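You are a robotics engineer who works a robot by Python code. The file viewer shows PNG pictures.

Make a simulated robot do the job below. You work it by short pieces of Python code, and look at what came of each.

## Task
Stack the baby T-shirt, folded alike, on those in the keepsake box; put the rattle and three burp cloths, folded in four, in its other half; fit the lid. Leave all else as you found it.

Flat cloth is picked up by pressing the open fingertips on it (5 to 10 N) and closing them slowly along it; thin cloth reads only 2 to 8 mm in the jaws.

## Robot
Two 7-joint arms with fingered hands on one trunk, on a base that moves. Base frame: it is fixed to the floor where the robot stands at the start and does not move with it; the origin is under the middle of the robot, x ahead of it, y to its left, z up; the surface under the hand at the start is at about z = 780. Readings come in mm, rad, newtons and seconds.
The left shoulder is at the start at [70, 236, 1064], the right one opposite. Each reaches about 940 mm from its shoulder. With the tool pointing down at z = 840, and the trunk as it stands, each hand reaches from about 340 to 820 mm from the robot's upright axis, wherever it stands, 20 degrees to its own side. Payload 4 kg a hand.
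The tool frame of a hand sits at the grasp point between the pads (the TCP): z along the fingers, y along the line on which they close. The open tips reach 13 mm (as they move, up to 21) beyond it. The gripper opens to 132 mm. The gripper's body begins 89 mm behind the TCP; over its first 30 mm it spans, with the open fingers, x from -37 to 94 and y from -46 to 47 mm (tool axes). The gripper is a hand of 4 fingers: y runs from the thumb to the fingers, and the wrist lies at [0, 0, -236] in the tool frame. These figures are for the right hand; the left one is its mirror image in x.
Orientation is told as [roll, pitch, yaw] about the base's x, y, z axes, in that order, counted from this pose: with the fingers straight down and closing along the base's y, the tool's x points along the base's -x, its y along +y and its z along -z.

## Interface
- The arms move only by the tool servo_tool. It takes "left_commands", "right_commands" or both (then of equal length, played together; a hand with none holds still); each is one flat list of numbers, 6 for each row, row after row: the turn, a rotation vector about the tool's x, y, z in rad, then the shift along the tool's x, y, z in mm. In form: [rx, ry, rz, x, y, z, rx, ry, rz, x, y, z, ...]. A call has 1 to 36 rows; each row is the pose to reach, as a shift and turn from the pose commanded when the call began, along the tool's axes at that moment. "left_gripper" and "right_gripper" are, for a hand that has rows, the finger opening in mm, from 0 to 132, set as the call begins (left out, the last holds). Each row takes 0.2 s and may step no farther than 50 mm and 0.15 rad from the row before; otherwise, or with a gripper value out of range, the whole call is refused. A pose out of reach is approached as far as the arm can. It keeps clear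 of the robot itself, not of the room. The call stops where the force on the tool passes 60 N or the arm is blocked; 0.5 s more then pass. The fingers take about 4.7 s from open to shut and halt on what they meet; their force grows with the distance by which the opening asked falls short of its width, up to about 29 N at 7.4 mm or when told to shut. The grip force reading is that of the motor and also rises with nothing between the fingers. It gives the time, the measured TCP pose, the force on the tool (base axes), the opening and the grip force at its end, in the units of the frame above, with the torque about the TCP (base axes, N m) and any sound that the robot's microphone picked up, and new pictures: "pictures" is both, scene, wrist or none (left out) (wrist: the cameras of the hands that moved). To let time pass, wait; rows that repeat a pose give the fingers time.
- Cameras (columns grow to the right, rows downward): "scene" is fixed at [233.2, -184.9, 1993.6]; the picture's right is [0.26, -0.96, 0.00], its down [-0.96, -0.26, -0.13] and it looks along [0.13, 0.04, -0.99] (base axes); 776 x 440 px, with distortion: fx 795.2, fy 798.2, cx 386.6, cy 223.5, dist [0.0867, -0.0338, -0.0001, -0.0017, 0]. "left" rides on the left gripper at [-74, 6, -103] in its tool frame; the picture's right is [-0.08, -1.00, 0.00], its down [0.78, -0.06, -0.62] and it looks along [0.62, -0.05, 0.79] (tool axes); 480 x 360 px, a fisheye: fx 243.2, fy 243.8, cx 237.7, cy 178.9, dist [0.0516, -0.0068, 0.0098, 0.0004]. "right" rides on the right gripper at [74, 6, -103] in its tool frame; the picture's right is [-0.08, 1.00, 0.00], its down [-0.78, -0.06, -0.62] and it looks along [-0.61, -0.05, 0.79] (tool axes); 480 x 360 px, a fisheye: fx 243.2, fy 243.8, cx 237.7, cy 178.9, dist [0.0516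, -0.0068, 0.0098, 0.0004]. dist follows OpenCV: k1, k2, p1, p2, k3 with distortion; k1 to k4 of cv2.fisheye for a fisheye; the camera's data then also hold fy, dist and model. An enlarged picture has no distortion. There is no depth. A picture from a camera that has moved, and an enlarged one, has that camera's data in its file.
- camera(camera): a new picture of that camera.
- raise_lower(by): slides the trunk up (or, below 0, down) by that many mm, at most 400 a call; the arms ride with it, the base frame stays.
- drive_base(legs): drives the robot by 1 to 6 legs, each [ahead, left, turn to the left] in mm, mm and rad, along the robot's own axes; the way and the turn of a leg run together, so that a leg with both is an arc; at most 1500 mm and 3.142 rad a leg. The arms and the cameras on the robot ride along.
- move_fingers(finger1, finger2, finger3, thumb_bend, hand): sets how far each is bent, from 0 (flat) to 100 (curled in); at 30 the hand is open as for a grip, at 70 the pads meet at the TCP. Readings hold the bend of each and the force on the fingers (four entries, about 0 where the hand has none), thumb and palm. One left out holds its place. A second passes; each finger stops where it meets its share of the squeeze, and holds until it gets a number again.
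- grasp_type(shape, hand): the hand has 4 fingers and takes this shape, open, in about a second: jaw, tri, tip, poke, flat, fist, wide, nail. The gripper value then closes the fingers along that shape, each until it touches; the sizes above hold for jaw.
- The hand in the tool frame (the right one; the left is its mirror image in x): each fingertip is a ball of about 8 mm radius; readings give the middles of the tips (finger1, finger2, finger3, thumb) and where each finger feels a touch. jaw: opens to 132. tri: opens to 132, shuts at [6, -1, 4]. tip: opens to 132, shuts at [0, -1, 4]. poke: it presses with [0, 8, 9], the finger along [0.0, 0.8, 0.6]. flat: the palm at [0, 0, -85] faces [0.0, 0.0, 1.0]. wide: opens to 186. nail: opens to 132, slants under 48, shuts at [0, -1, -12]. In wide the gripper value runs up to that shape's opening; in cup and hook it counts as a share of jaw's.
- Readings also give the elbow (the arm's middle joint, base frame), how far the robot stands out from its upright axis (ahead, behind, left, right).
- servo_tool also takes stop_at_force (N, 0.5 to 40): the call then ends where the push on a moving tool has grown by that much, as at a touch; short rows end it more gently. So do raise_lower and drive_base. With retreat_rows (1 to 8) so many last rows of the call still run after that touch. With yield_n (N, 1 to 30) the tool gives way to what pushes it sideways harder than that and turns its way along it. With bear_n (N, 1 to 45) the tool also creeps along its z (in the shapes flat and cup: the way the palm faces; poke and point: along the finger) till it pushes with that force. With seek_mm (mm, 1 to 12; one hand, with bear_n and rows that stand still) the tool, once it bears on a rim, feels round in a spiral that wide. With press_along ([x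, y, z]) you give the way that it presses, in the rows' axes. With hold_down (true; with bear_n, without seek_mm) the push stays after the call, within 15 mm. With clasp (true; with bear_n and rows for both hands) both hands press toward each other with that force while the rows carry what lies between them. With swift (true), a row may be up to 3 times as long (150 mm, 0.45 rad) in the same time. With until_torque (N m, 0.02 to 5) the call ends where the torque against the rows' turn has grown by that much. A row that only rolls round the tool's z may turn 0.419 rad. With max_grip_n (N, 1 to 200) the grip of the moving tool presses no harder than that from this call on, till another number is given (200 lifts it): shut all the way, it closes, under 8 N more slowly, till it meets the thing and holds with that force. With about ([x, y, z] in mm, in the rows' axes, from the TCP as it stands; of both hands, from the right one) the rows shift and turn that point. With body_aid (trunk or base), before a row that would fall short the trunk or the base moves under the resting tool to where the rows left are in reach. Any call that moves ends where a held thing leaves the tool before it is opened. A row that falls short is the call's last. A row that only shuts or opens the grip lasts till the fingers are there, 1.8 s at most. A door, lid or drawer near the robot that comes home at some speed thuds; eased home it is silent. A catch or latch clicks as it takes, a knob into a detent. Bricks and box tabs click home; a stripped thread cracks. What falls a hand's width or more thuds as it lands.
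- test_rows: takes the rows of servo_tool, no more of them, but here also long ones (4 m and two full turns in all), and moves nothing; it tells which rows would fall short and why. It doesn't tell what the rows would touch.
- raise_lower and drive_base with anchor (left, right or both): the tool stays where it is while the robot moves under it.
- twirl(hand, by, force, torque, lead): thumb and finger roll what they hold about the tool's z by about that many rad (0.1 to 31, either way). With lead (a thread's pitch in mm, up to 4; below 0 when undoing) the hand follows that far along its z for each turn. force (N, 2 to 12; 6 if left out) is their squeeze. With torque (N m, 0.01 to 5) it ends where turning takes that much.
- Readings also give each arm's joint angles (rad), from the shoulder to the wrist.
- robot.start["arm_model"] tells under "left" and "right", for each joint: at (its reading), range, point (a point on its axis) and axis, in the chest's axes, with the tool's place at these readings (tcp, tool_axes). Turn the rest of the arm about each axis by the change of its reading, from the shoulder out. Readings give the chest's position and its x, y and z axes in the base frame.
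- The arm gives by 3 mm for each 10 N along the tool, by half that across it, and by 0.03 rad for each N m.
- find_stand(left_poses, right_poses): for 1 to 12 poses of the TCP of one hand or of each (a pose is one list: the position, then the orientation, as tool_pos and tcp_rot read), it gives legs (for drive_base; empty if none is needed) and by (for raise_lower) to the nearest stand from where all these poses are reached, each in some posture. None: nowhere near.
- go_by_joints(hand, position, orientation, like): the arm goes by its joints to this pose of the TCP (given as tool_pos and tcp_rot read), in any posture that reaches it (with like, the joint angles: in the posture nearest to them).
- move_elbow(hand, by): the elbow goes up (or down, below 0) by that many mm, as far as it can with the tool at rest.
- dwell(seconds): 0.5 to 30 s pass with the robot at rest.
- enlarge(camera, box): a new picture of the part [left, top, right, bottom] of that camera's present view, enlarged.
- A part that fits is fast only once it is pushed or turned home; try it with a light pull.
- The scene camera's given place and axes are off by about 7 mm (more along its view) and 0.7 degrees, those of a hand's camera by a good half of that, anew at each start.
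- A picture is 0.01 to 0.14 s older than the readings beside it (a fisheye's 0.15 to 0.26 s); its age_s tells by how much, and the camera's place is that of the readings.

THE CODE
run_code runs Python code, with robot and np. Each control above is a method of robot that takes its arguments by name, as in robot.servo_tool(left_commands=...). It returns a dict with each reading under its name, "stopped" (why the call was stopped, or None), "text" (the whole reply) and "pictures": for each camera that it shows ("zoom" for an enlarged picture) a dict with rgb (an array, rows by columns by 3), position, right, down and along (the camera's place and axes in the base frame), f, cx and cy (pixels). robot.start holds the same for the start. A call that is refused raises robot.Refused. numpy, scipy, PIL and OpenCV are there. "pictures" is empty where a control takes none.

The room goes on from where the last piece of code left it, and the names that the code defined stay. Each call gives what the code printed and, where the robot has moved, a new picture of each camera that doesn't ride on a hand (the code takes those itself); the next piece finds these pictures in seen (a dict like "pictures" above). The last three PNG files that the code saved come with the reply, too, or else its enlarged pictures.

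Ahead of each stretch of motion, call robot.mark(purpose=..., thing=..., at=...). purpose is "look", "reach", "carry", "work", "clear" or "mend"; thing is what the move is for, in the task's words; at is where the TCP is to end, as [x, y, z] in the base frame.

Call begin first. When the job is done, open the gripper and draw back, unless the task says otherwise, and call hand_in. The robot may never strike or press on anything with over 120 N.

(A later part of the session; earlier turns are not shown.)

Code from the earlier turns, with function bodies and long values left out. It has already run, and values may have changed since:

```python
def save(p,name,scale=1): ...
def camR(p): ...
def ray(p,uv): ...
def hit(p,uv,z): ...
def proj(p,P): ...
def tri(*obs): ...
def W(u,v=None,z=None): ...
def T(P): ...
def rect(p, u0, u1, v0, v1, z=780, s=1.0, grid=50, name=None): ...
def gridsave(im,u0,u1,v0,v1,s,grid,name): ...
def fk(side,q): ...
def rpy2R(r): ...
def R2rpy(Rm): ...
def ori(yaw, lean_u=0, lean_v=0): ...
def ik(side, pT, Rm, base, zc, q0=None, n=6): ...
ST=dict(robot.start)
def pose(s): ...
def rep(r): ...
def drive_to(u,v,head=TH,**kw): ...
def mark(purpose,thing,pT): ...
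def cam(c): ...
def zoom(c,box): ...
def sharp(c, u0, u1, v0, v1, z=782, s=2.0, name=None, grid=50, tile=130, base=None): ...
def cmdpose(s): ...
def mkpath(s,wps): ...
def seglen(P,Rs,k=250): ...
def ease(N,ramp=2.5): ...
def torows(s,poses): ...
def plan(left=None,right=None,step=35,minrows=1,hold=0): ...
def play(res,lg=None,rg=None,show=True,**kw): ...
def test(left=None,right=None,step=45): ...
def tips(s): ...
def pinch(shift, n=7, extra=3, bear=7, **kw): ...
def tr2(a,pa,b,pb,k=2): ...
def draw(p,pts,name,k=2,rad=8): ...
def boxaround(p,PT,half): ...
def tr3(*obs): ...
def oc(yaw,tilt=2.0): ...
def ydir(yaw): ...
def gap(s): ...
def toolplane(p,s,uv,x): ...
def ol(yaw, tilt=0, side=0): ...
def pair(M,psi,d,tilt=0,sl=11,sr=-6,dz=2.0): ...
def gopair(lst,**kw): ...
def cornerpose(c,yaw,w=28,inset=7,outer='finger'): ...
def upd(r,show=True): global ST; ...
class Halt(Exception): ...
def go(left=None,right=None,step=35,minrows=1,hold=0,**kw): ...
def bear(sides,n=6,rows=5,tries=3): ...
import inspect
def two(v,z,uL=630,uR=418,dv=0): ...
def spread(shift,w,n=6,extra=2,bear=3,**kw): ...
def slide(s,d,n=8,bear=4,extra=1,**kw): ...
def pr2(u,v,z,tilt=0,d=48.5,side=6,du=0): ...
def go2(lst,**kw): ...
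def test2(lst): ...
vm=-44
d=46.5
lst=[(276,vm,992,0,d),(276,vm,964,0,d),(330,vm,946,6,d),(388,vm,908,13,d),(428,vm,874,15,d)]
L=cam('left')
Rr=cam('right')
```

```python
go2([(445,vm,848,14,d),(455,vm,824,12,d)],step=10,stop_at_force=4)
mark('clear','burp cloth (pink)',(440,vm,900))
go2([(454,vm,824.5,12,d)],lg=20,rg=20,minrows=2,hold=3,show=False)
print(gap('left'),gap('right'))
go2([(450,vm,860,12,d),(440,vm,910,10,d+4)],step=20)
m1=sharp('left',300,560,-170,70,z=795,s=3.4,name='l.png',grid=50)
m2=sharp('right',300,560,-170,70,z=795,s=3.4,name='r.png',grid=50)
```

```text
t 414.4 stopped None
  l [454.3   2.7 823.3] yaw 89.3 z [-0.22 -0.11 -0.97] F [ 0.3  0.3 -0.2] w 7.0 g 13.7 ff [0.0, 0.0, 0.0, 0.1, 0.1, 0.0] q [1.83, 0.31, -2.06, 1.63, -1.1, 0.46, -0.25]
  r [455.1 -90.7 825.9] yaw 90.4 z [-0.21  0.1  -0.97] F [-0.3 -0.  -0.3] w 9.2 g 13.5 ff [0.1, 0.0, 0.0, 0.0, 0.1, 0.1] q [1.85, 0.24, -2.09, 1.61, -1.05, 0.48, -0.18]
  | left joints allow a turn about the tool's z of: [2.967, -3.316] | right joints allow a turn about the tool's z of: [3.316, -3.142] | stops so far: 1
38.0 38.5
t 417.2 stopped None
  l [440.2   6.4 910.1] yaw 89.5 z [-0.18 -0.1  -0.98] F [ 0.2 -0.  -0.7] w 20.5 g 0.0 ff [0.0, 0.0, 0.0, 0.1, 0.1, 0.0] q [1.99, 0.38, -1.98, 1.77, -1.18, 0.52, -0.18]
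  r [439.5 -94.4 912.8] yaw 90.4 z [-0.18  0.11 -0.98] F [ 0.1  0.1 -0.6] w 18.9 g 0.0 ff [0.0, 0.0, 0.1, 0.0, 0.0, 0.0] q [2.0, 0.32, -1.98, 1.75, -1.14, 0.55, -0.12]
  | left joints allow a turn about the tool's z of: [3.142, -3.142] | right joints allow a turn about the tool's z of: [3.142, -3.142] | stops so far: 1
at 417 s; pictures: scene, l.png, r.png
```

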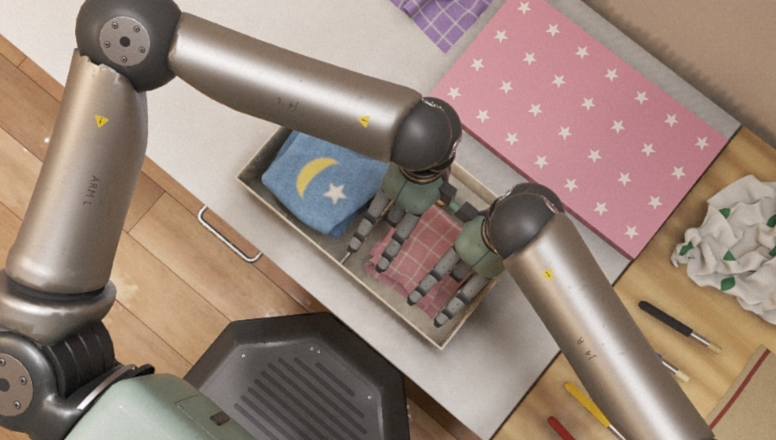

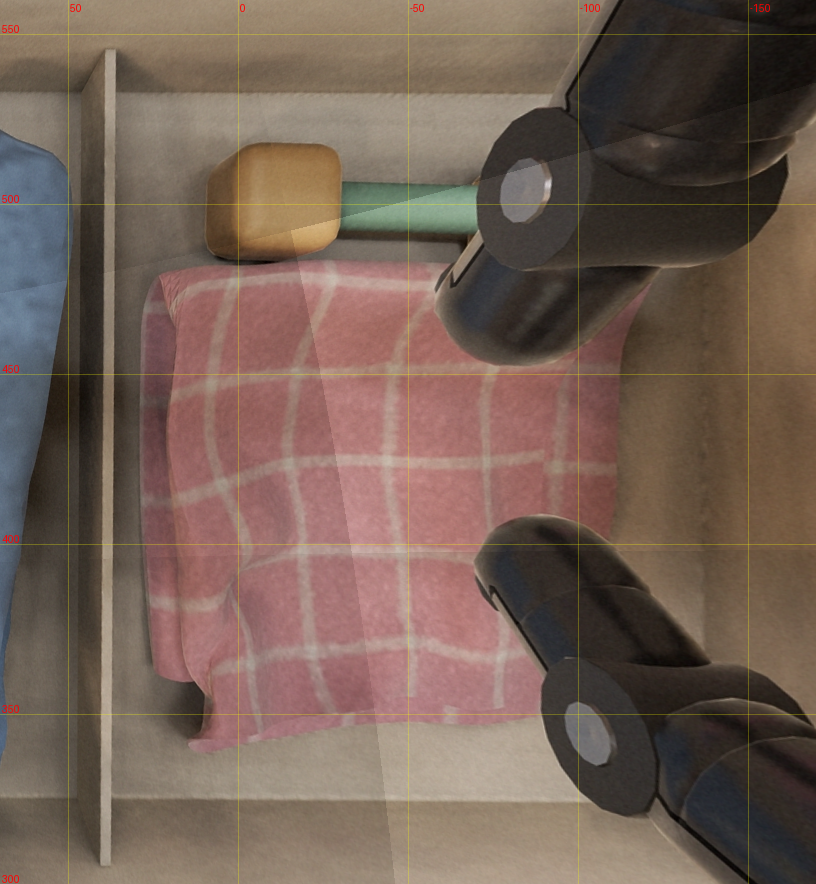

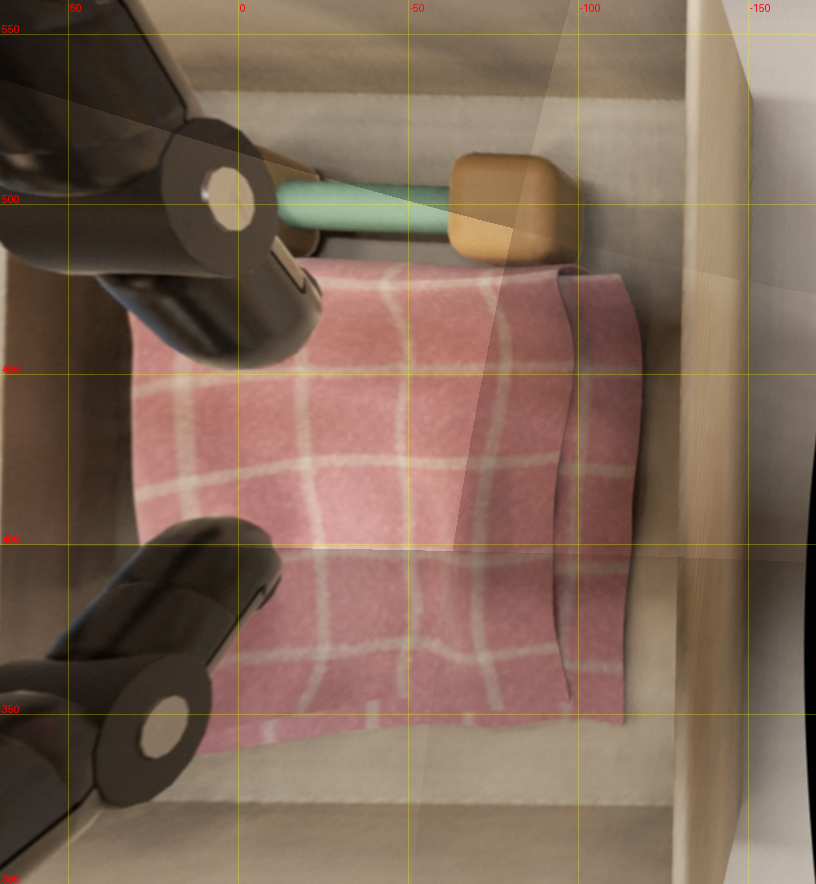

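```python
m=sharp('scene',640,890,60,360,z=783,s=3.2,name='z.png',grid=50)
print(ST['chest position'],ST['trunk travel left (down, up)'])
```

```text
[-54.8, -39.0, 1165.1] [-644.0, 296.0]
at 417 s; pictures: z.png
```

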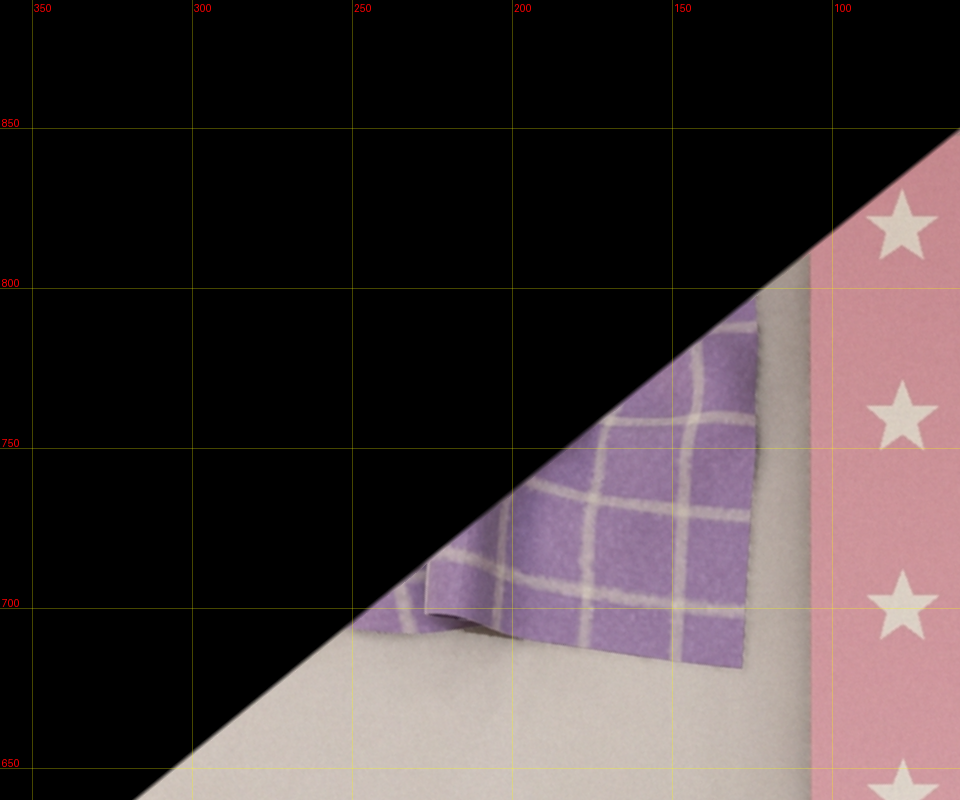

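```python
mark('reach','burp cloth (purple)',(720,235,850))
drive_to(72,255)
lw=[((650,318,890),ori(90,2,2)),((722,312,850),ori(90,0.3,0))]
rw=[((640,170,890),ori(88,2,-2)),((712,152,846),ori(86,0.5,0))]
test(left=lw+[((750,305,795),ori(90,0.3,0))],right=rw+[((714,152,795),ori(86,0.5,0))])
```

```text
t 419.8 stopped None
  l [545.6 317.8 909.7] yaw 89.7 z [-0.18 -0.1  -0.98] F [ 0.1  0.4 -0.7] w 20.5 g 0.0 ff [0.1, 0.0, 0.0, 0.0, 0.0, 0.0] q [1.99, 0.38, -1.98, 1.77, -1.18, 0.52, -0.18]
  r [545.8 217.  912.4] yaw 90.6 z [-0.17  0.1  -0.98] F [-0.1  0.3 -0.6] w 18.9 g 0.1 ff [0.0, 0.0, 0.0, 0.1, 0.1, 0.0] q [2.0, 0.31, -1.98, 1.75, -1.14, 0.54, -0.12]
  | stops so far: 1
base [ 67.39 250.13   0.  ] -23.663156938902997 chest z 1165.0
every row is in reach
left fingertips at the last pose, as now bent (base frame): [[726.0, 35.0, 807.0], [792.0, -20.0, 790.0], [705.0, -6.0, 808.0], [827.0, -35.0, 791.0]]
right fingertips at the last pose, as now bent (base frame): [[613.0, -125.0, 808.0], [698.0, -144.0, 791.0], [634.0, -84.0, 808.0], [731.0, -162.0, 791.0]]
at 420 s; pictures: scene
```

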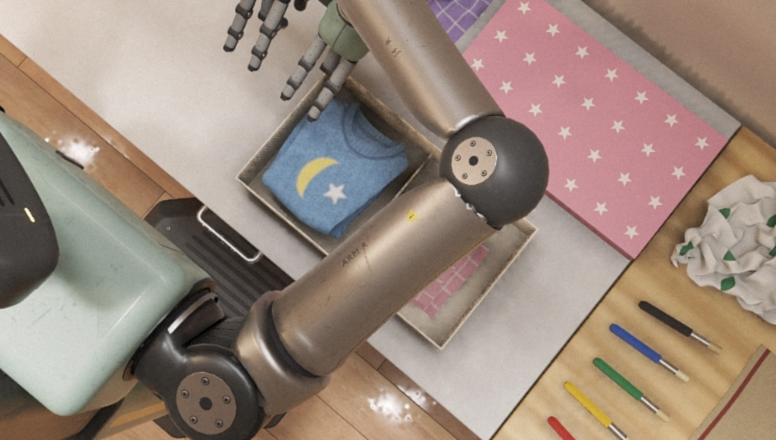

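```python
go(left=lw,right=rw,lg=35,rg=35,step=26)
m1=sharp('left',660,860,220,400,z=784,s=4.5,name='l.png',grid=20)
m2=sharp('right',640,840,90,270,z=784,s=4.5,name='r.png',grid=20)
save(m1['p'],'z.png',2)
```

```text
t 422.0 stopped None
  l [722.  310.1 850.6] yaw 89.9 z [-0.01  0.   -1.  ] F [ 0.   0.4 -0.4] w 34.3 g 0.1 ff [0.0, 0.0, 0.1, 0.1, 0.1, 0.0] q [1.84, -0.0, -2.22, 1.0, -1.14, 0.57, -0.53]
  r [712.3 151.5 846. ] yaw 86.0 z [-0.01  0.   -1.  ] F [ 0.1  0.2 -0.6] w 33.7 g 0.0 ff [0.0, 0.0, 0.0, 0.0, 0.0, 0.1] q [1.87, 0.14, -2.22, 1.16, -1.12, 0.51, -0.45]
  | left joints allow a turn about the tool's z of: [2.793, -3.665] | right joints allow a turn about the tool's z of: [3.665, -2.793] | stops so far: 1
at 422 s; pictures: scene, l.png, r.png, z.png
```

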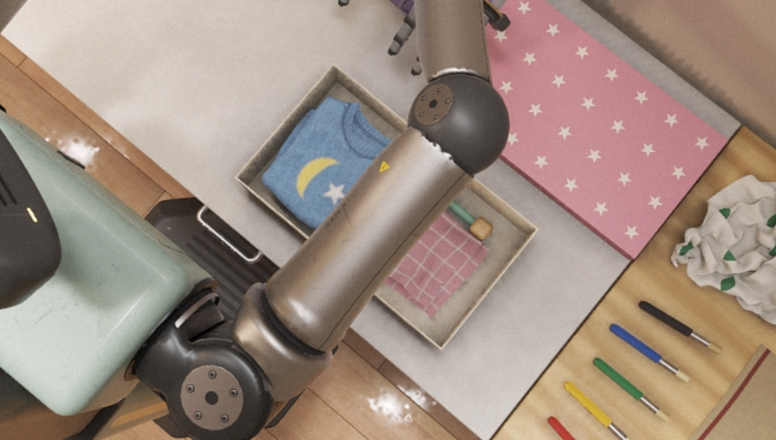

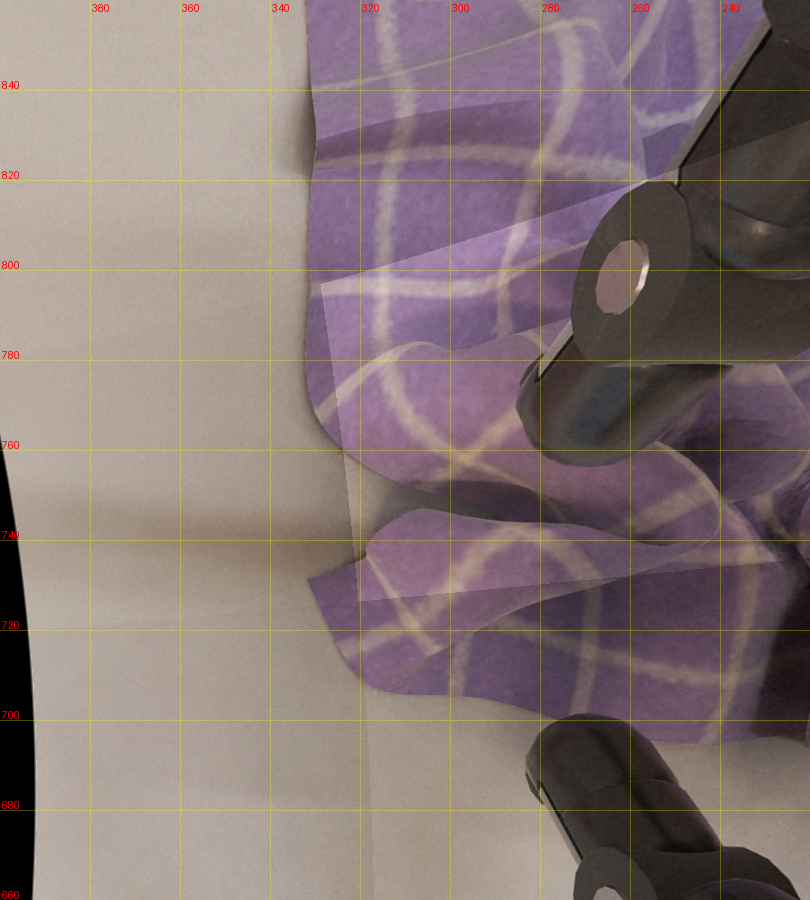

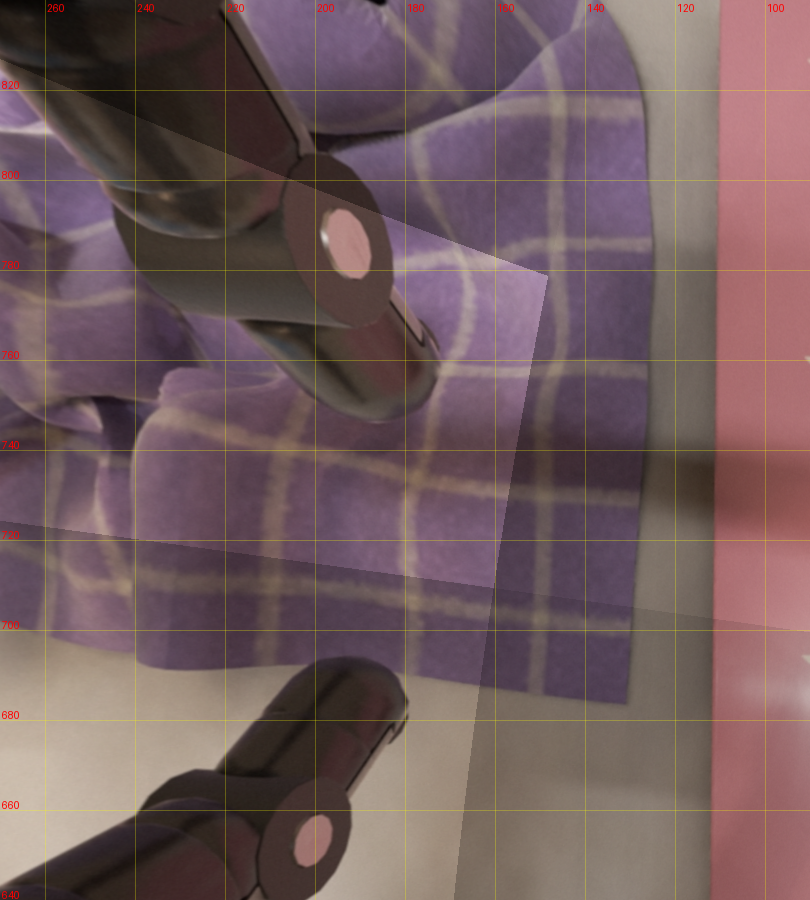

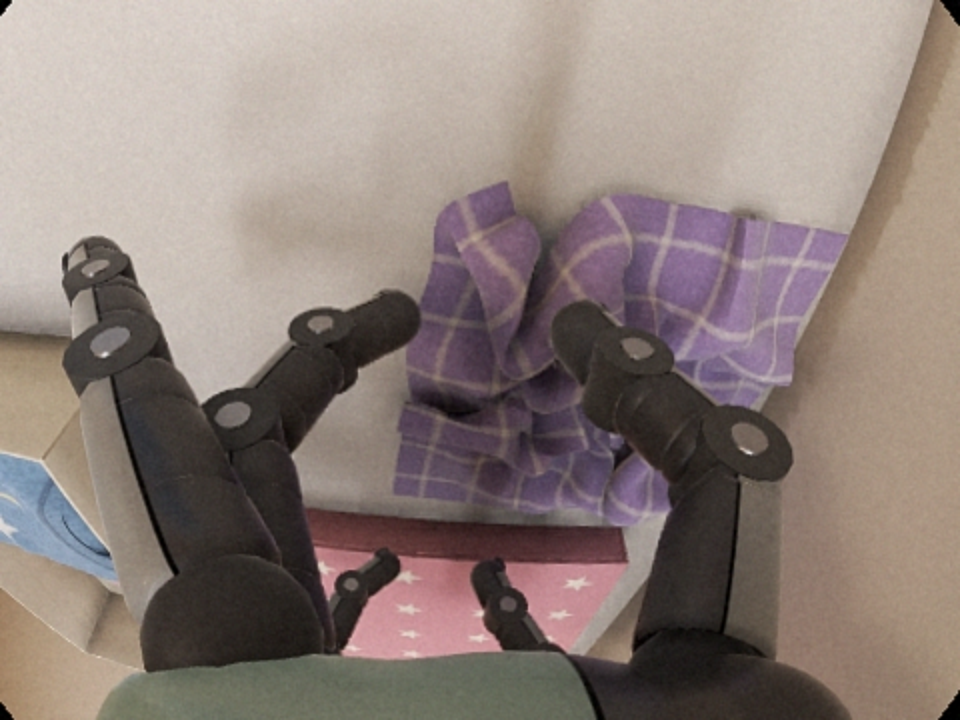

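```python
a=zoom('left',[195,75,335,215]); save(a,'l.png',2)
Rr=cam('right'); q=proj(Rr,W(735,305,795))[0]; print(q)
b=zoom('right',[q[0]-50,q[1]-45,q[0]+50,q[1]+45]); save(b,'r.png',2)
print(T(a['position']),T(b['position']))
```

```text
[236.76 257.08]
[716.42 384.32 955.3 ] [702.2   76.97 948.3 ]
at 422 s; pictures: l.png, r.png
```

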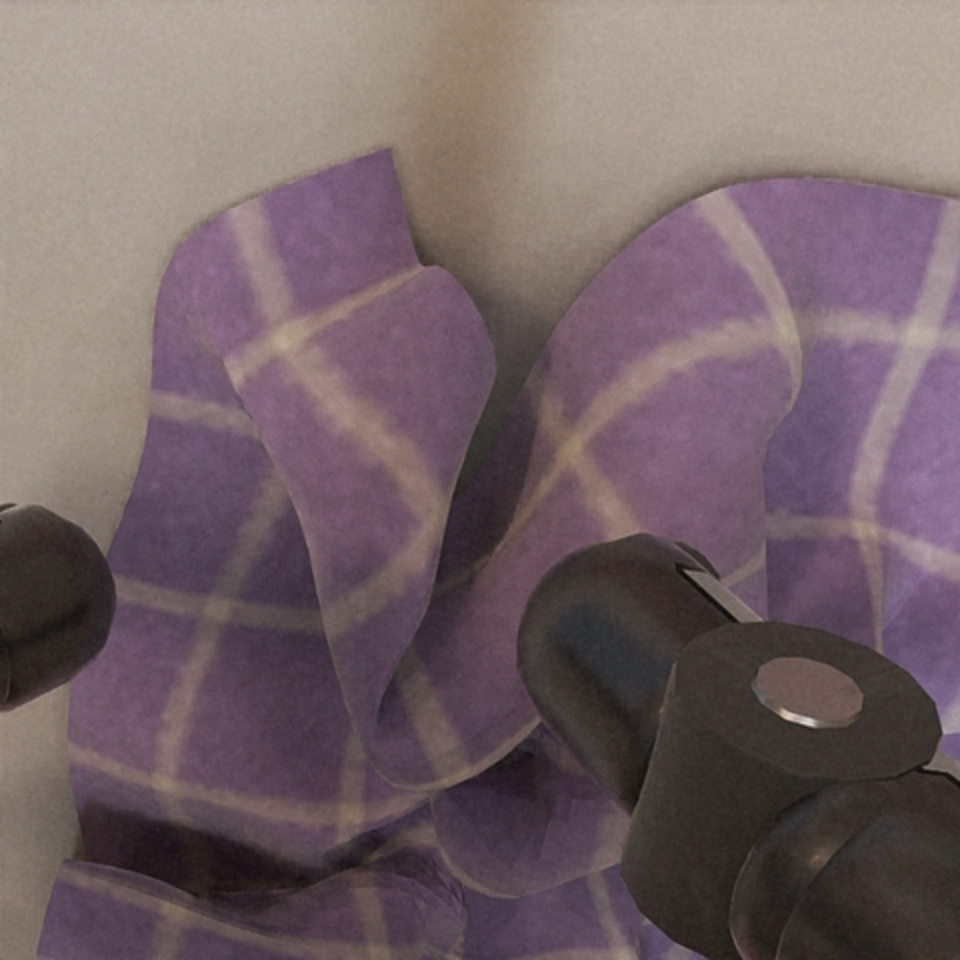

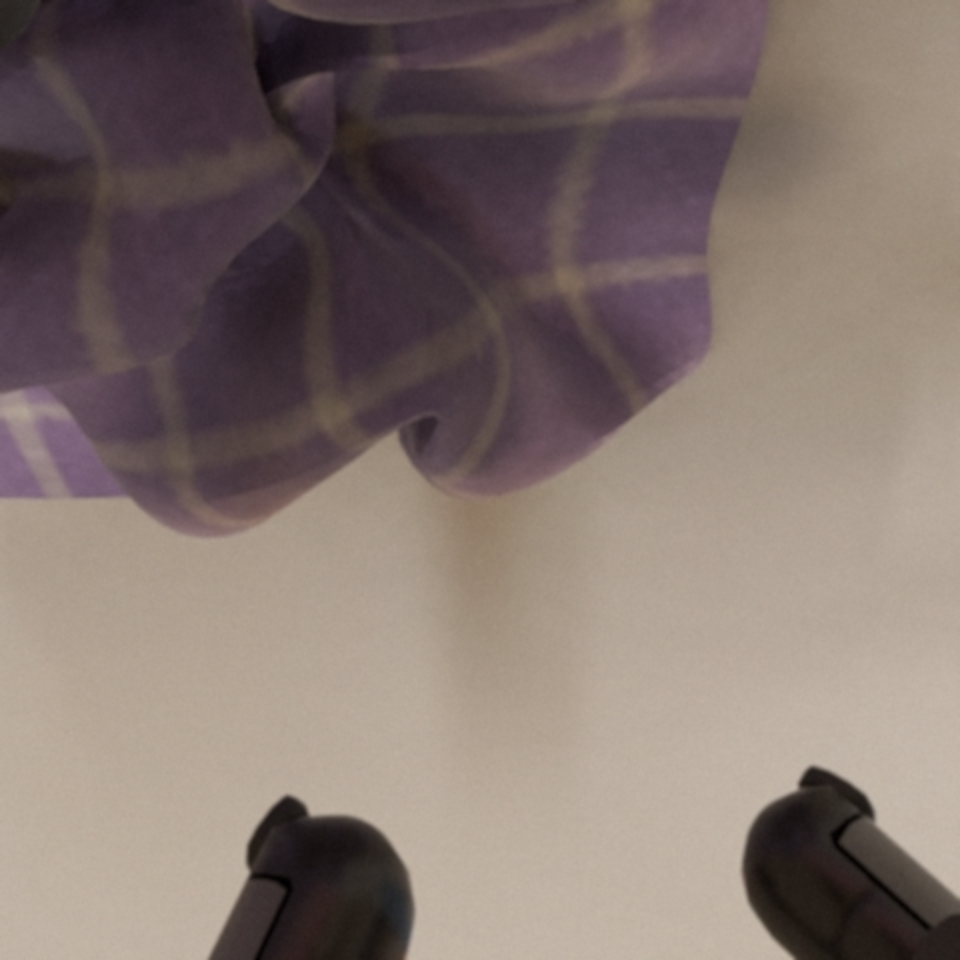

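```python
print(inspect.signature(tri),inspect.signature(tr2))
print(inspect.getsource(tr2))
for la,rb in [((425,266),(460,478)),((240,385),(575,285)),((440,510),(497,320)),((150,403),(705,265)),((710,193),(245,525)),((797,335),(185,470)),((568,455),(335,420))]:
    try: print(la,rb,tr2(a,np.array(la)/2,b,np.array(rb)/2))
    except Exception as e: print(e)
```

```text
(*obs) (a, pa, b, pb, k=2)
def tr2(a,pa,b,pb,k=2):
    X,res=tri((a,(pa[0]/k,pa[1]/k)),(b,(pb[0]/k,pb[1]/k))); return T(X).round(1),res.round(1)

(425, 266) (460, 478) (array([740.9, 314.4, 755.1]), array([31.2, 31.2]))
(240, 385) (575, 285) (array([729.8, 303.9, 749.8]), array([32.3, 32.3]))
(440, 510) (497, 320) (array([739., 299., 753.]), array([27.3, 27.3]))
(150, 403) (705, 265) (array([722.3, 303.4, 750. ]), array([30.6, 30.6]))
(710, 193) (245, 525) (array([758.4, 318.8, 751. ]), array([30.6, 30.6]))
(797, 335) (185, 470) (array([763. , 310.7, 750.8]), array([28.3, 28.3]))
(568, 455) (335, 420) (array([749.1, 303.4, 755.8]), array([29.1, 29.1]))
at 422 s; pictures: none, as the robot has not moved
```

```python
for la,rb in [((425,266),(460,478)),((240,385),(575,285)),((285,340),(640,405)),((440,510),(497,320)),((150,403),(705,265)),((710,193),(245,525)),((797,335),(185,470)),((568,455),(335,420))]:
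    print(la,rb,tr2(a,la,b,rb))
print(T(hit(a,np.array([[195,74],[82,135]]),783)))
```

```text
(425, 266) (460, 478) (array([738.5, 320. , 788.5]), array([2.2, 2.2]))
(240, 385) (575, 285) (array([719.4, 298.2, 776.9]), array([3.1, 3.1]))
(285, 340) (640, 405) (array([718.7, 309.8, 787.5]), array([2.6, 2.6]))
(440, 510) (497, 320) (array([736.9, 289.6, 788.4]), array([5.5, 5.5]))
(150, 403) (705, 265) (array([705.5, 295.6, 778. ]), array([0.3, 0.3]))
(710, 193) (245, 525) (array([769.4, 329.6, 785.8]), array([2.3, 2.3]))
(797, 335) (185, 470) (array([778.4, 315.4, 787.4]), array([2.2, 2.2]))
(568, 455) (335, 420) (array([754.6, 300.2, 792.3]), array([1.4, 1.4]))
[[731.28 331.17 783.  ]
 [706.68 315.21 783.  ]]
at 422 s; pictures: none, as the robot has not moved
```

```python
mark('reach','burp cloth (purple)',(724,228,793))
go(left=[((727,306,822),ori(97,0.3,0)),((728,306,797),ori(98,0.3,0))],right=[((719,151,822),ori(86,0.5,0)),((720.5,151,798),ori(86,0.5,0))],lg=27,step=14,show=False)
bear(['left','right'],7)
print(tips('left'),tips('right'))
a=zoom('left',[150,90,340,220]); save(a,'l.png',2)
b=zoom('right',[140,90,330,220]); save(b,'r.png',2)
```

```text
t 425.2 stopped None
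  l [729.4 306.4 790.8] yaw 98.2 z [-0.  0. -1.] F [ 0.1 -0.4  7.2] w 28.6 g 0.0 ff [0.0, 0.0, 0.0, 0.0, 0.0, 0.0] q [1.7, -0.06, -2.24, 0.86, -1.1, 0.52, -0.43]
  r [720.3 150.9 793.2] yaw 85.9 z [-0.  0. -1.] F [-0.5  0.2  7.2] w 35.2 g 0.0 ff [0.1, 0.0, 0.0, 0.0, 0.0, 0.0] q [1.74, 0.11, -2.2, 1.05, -1.1, 0.44, -0.5]
  | left joints allow a turn about the tool's z of: [2.793, -3.84] | right joints allow a turn about the tool's z of: [3.665, -2.793] | stops so far: 1
[[624.52 314.48 803.05]
 [708.82 303.72 785.7 ]
 [630.87 269.02 802.45]
 [750.64 309.34 787.6 ]] [[616.84 135.51 805.3 ]
 [693.95 152.81 788.15]
 [619.83 181.21 805.1 ]
 [746.92 149.1  789.25]]
at 425 s; pictures: scene, l.png, r.png
```

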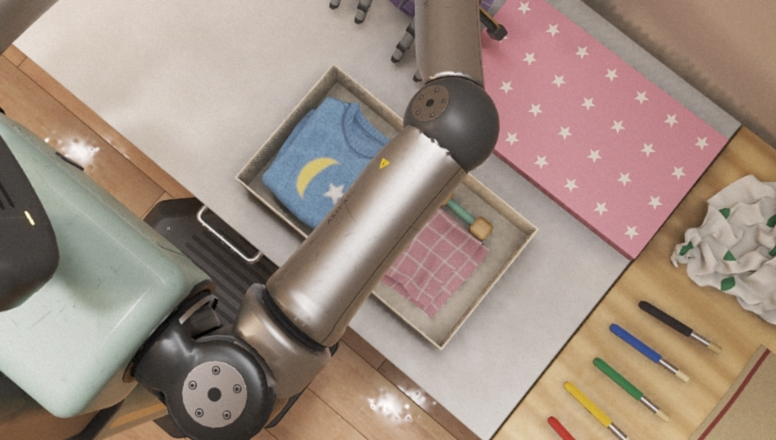

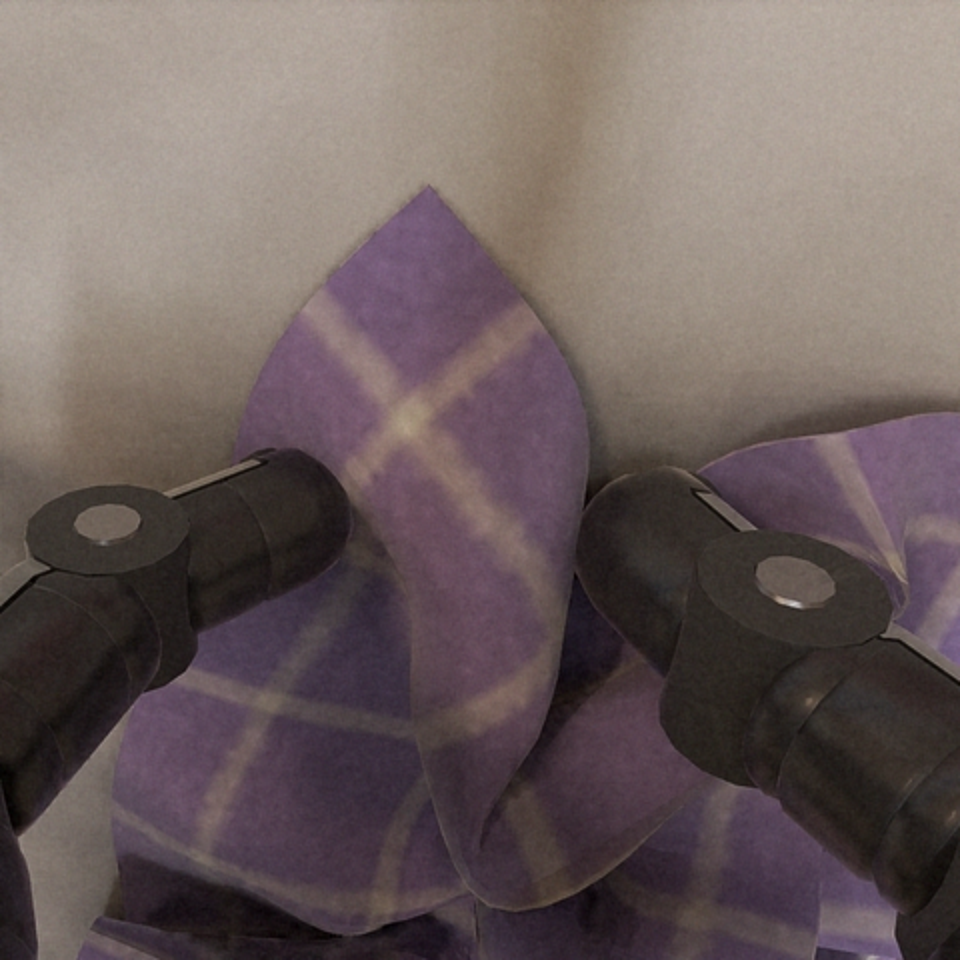

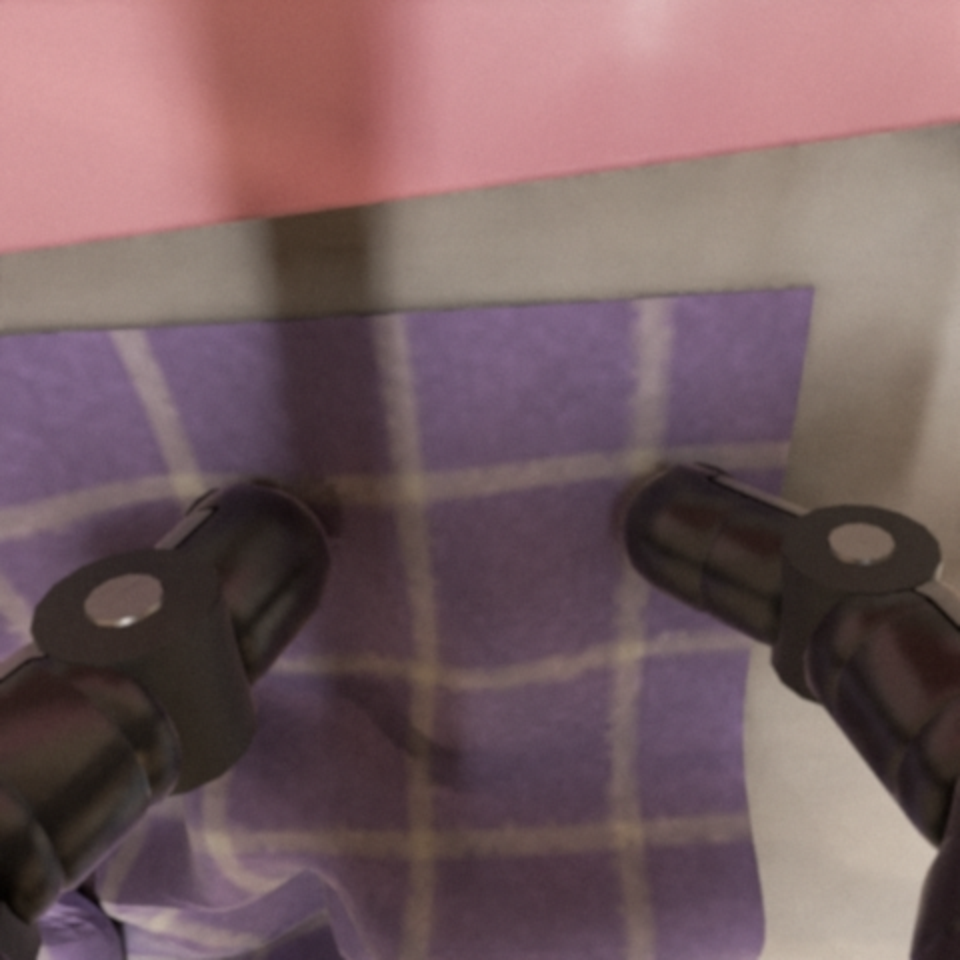

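```python
mark('work','burp cloth (purple)',(728,228,793))
pinch({'left':(10,1.5),'right':(0,0)},n=6,extra=5,bear=7)
print(gap('left'),gap('right'))
a=zoom('left',[160,90,340,220]); save(a,'l.png',2)
b=zoom('right',[140,90,330,220]); save(b,'r.png',2)
```

```text
t 427.9 stopped None
  l [738.7 308.1 791.3] yaw 98.2 z [-0.  0. -1.] F [-0.2  0.1  6.4] w 0.0 g 14.2 ff [0.0, 0.1, 0.1, 0.1, 0.0, 0.0] q [1.69, -0.09, -2.28, 0.78, -1.1, 0.58, -0.46]
  r [720.7 150.9 793.7] yaw 85.9 z [-0.  0. -1.] F [-0.2 -0.1  7.2] w 0.0 g 13.9 ff [0.0, 0.0, 0.0, 0.1, 0.0, 0.1] q [1.74, 0.11, -2.2, 1.05, -1.1, 0.44, -0.5]
  | left joints allow a turn about the tool's z of: [2.793, -4.014] | right joints allow a turn about the tool's z of: [0.0, -2.793] | stops so far: 1
15.9 17.8
at 429 s; pictures: scene, l.png, r.png
```

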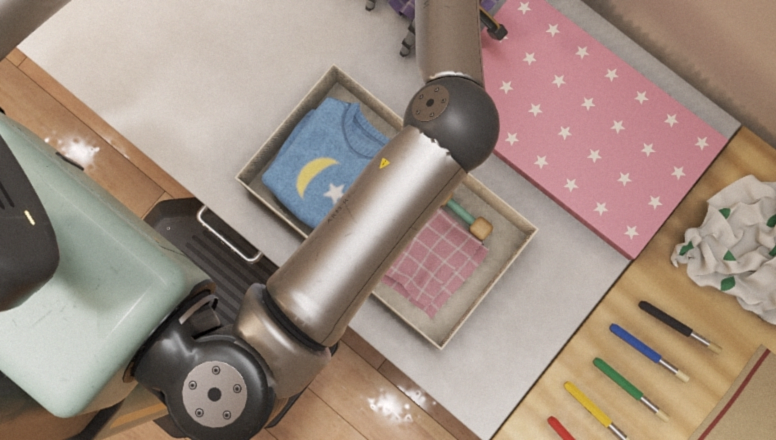

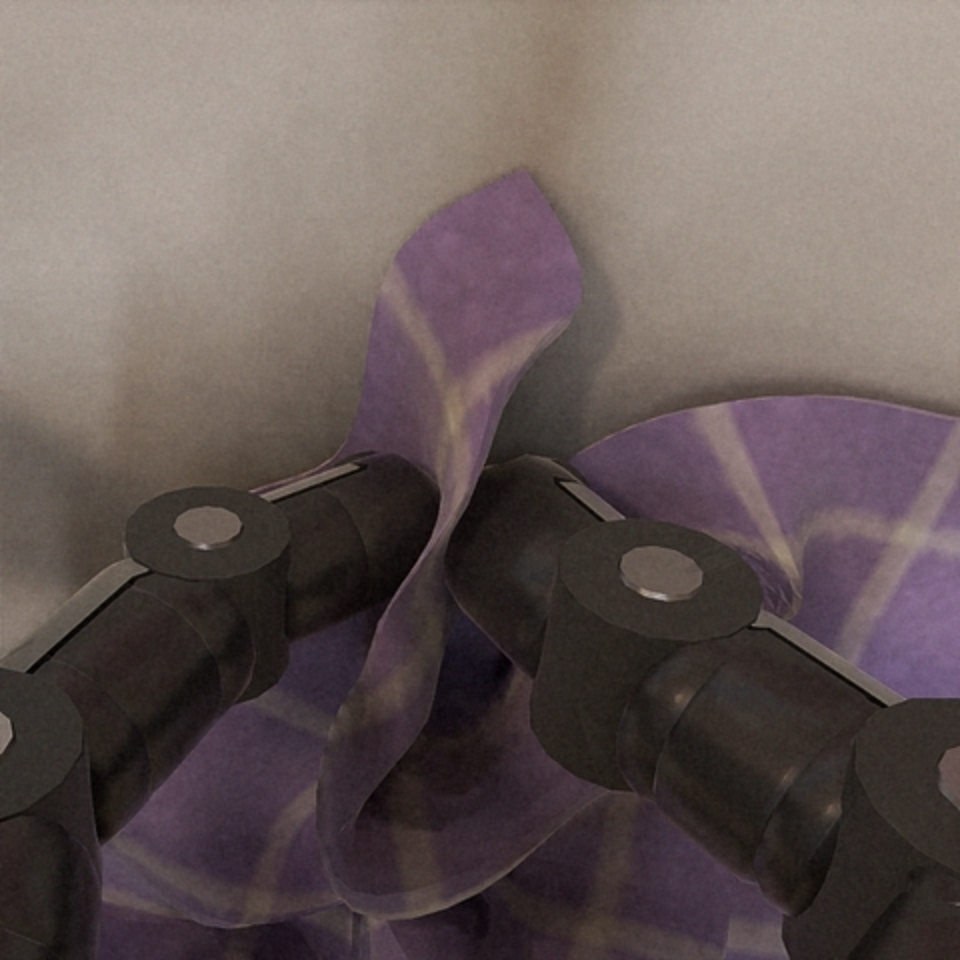

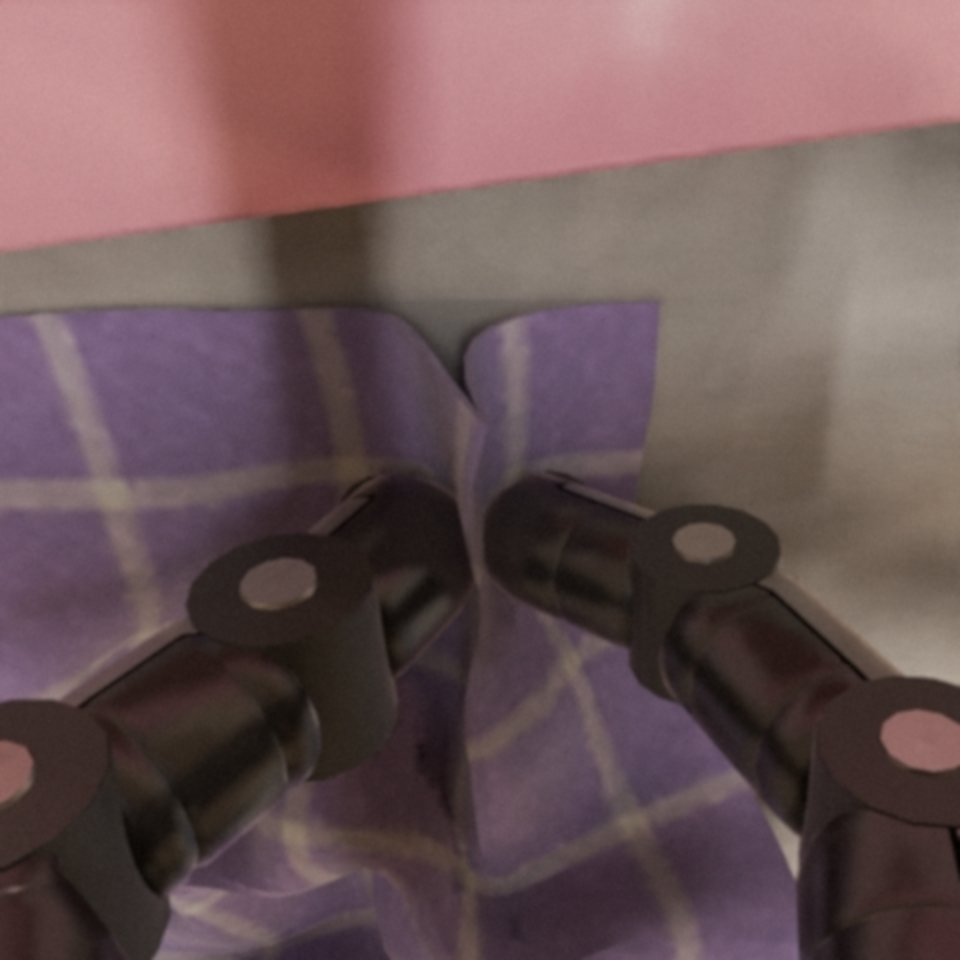

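```python
lw=[((734,314,825),ori(99,0,0)),((712,345,920),ori(104,0,0)),((664,364,1046),ori(108,0,2))]
rw=[((719,152,825),ori(87,0,0)),((708,150,915),ori(90,0,0)),((664,150,1040),ori(90,0,-2))]
test(left=lw,right=rw)
mark('carry','burp cloth (purple)',(664,257,1045))
go(left=lw,right=rw,step=26,hold=1)
print(gap('left'),gap('right'))
L=cam('left'); Rr=cam('right'); save(L,'l.png',2); save(Rr,'r.png',2)
```

```text
every row is in reach
left fingertips at the last pose, as now bent (base frame): [[679.0, 95.0, 1041.0], [748.0, 64.0, 1039.0], [674.0, 49.0, 1042.0], [764.0, 62.0, 1041.0]]
right fingertips at the last pose, as now bent (base frame): [[587.0, -122.0, 1035.0], [660.0, -130.0, 1034.0], [607.0, -81.0, 1036.0], [676.0, -137.0, 1035.0]]
t 435.6 stopped None
  l [ 663.1  365.2 1044.6] yaw 107.9 z [-0.   -0.03 -1.  ] F [ 0.2  0.1 -0.8] w 0.0 g 13.7 ff [0.0, 0.0, 0.0, 0.0, 0.0, 0.1] q [2.27, 0.23, -2.18, 1.38, -1.26, 0.76, -0.2]
  r [ 663.9  150.2 1039.9] yaw 90.1 z [-0.    0.03 -1.  ] F [-0.2  0.1 -0.7] w 0.0 g 13.9 ff [0.0, 0.1, 0.1, 0.0, 0.0, 0.0] q [2.26, 0.23, -2.16, 1.38, -1.27, 0.74, -0.49]
  | left joints allow a turn about the tool's z of: [2.967, -3.316] | right joints allow a turn about the tool's z of: [3.491, -2.793] | stops so far: 1
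16.0 17.8
at 436 s; pictures: scene, l.png, r.png
```

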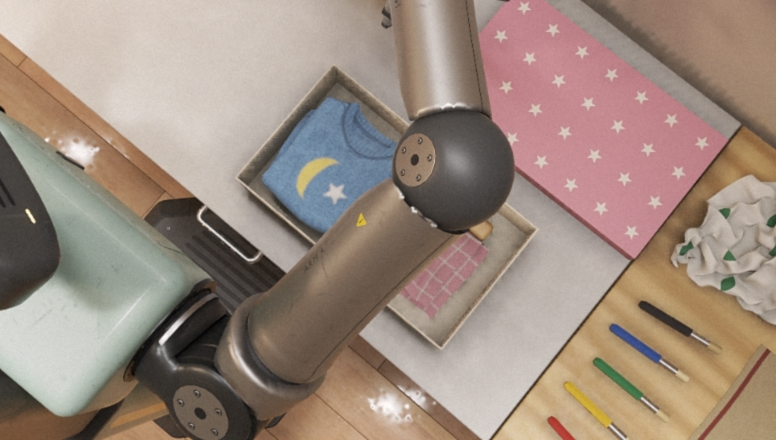

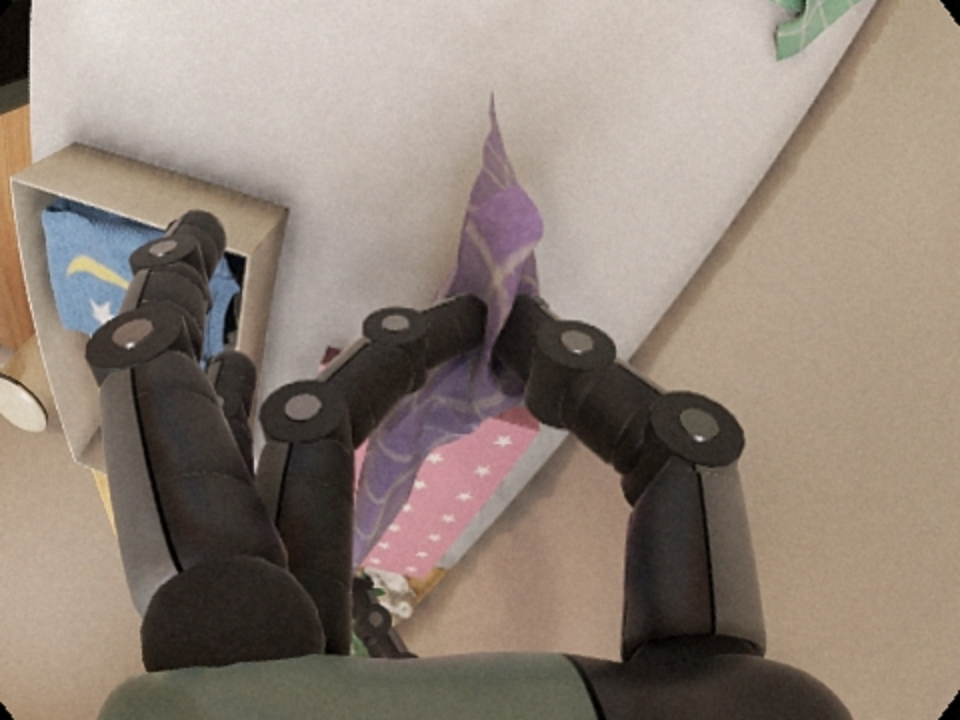

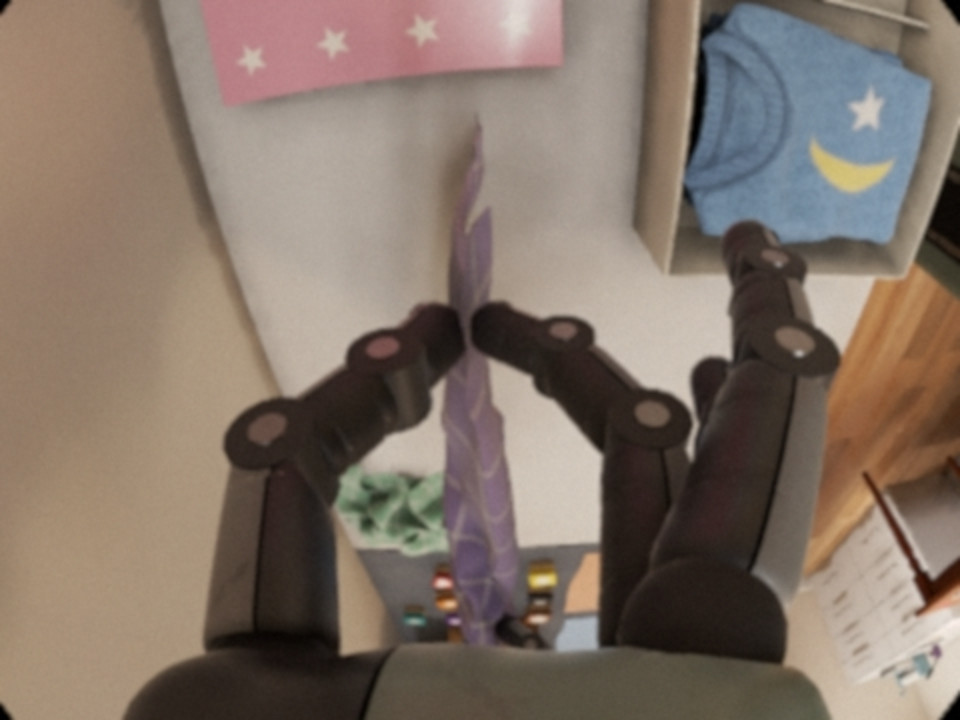

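```python
mark('carry','burp cloth (purple)',(408,447,815))
drive_to(70,442)
pl=T(pose('left')[0]); pr=T(pose('right')[0]); vL=556; vR=342
pts=[(652,1020),(620,998),(510,888),(440,830),(414,816)]
lw=[((u-12*min(1,i/2),vL,z+6*max(0,1-i/2)),ori(108,2*i,2)) for i,(u,z) in enumerate(pts)]
rw=[((u,vR,z+1),ori(90,2*i,-2)) for i,(u,z) in enumerate(pts)]
test(left=lw,right=rw)
go(left=lw,right=rw,step=22)
print(gap('left'),gap('right'))
L=cam('left'); Rr=cam('right'); save(L,'l.png',2); save(Rr,'r.png',2)
```

```text
t 437.9 stopped None
  l [ 666.6  555.5 1044.1] yaw 107.6 z [-0.   -0.03 -1.  ] F [ 0.2  0.4 -0.5] w 0.0 g 14.0 ff [0.0, 0.1, 0.1, 0.1, 0.0, 0.0] q [2.27, 0.23, -2.18, 1.38, -1.26, 0.76, -0.2]
  r [ 666.1  340.7 1039.1] yaw 89.8 z [-0.    0.03 -1.  ] F [ 0.   0.4 -0.5] w 0.0 g 13.9 ff [0.1, 0.0, 0.0, 0.0, 0.0, 0.1] q [2.25, 0.23, -2.16, 1.38, -1.27, 0.74, -0.49]
  | stops so far: 1
base [ 69.64 440.29   0.  ] -23.777748497929164 chest z 1165.3
every row is in reach
left fingertips at the last pose, as now bent (base frame): [[518.0, 374.0, 824.0], [586.0, 344.0, 811.0], [513.0, 329.0, 822.0], [602.0, 343.0, 810.0]]
right fingertips at the last pose, as now bent (base frame): [[436.0, 153.0, 823.0], [509.0, 146.0, 813.0], [456.0, 195.0, 824.0], [524.0, 140.0, 811.0]]
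t 442.1 stopped None
  l [401.6 555.6 816.2] yaw 108.0 z [-0.13 -0.03 -0.99] F [ 0.4 -0.1 -0.5] w 0.0 g 13.7 ff [0.0, 0.0, 0.0, 0.1, 0.0, 0.0] q [1.92, 0.49, -2.11, 2.32, -1.04, 0.11, 0.48]
  r [413.  340.5 816.9] yaw 90.2 z [-0.14  0.03 -0.99] F [ 0.1  0.5 -0.4] w 0.0 g 14.1 ff [0.1, 0.1, 0.0, 0.1, 0.0, 0.0] q [1.91, 0.46, -2.09, 2.27, -1.04, 0.13, 0.16]
  | left joints allow a turn about the tool's z of: [3.491, -2.443] | right joints allow a turn about the tool's z of: [2.793, -3.142] | stops so far: 1
16.0 17.8
at 442 s; pictures: scene, l.png, r.png
```

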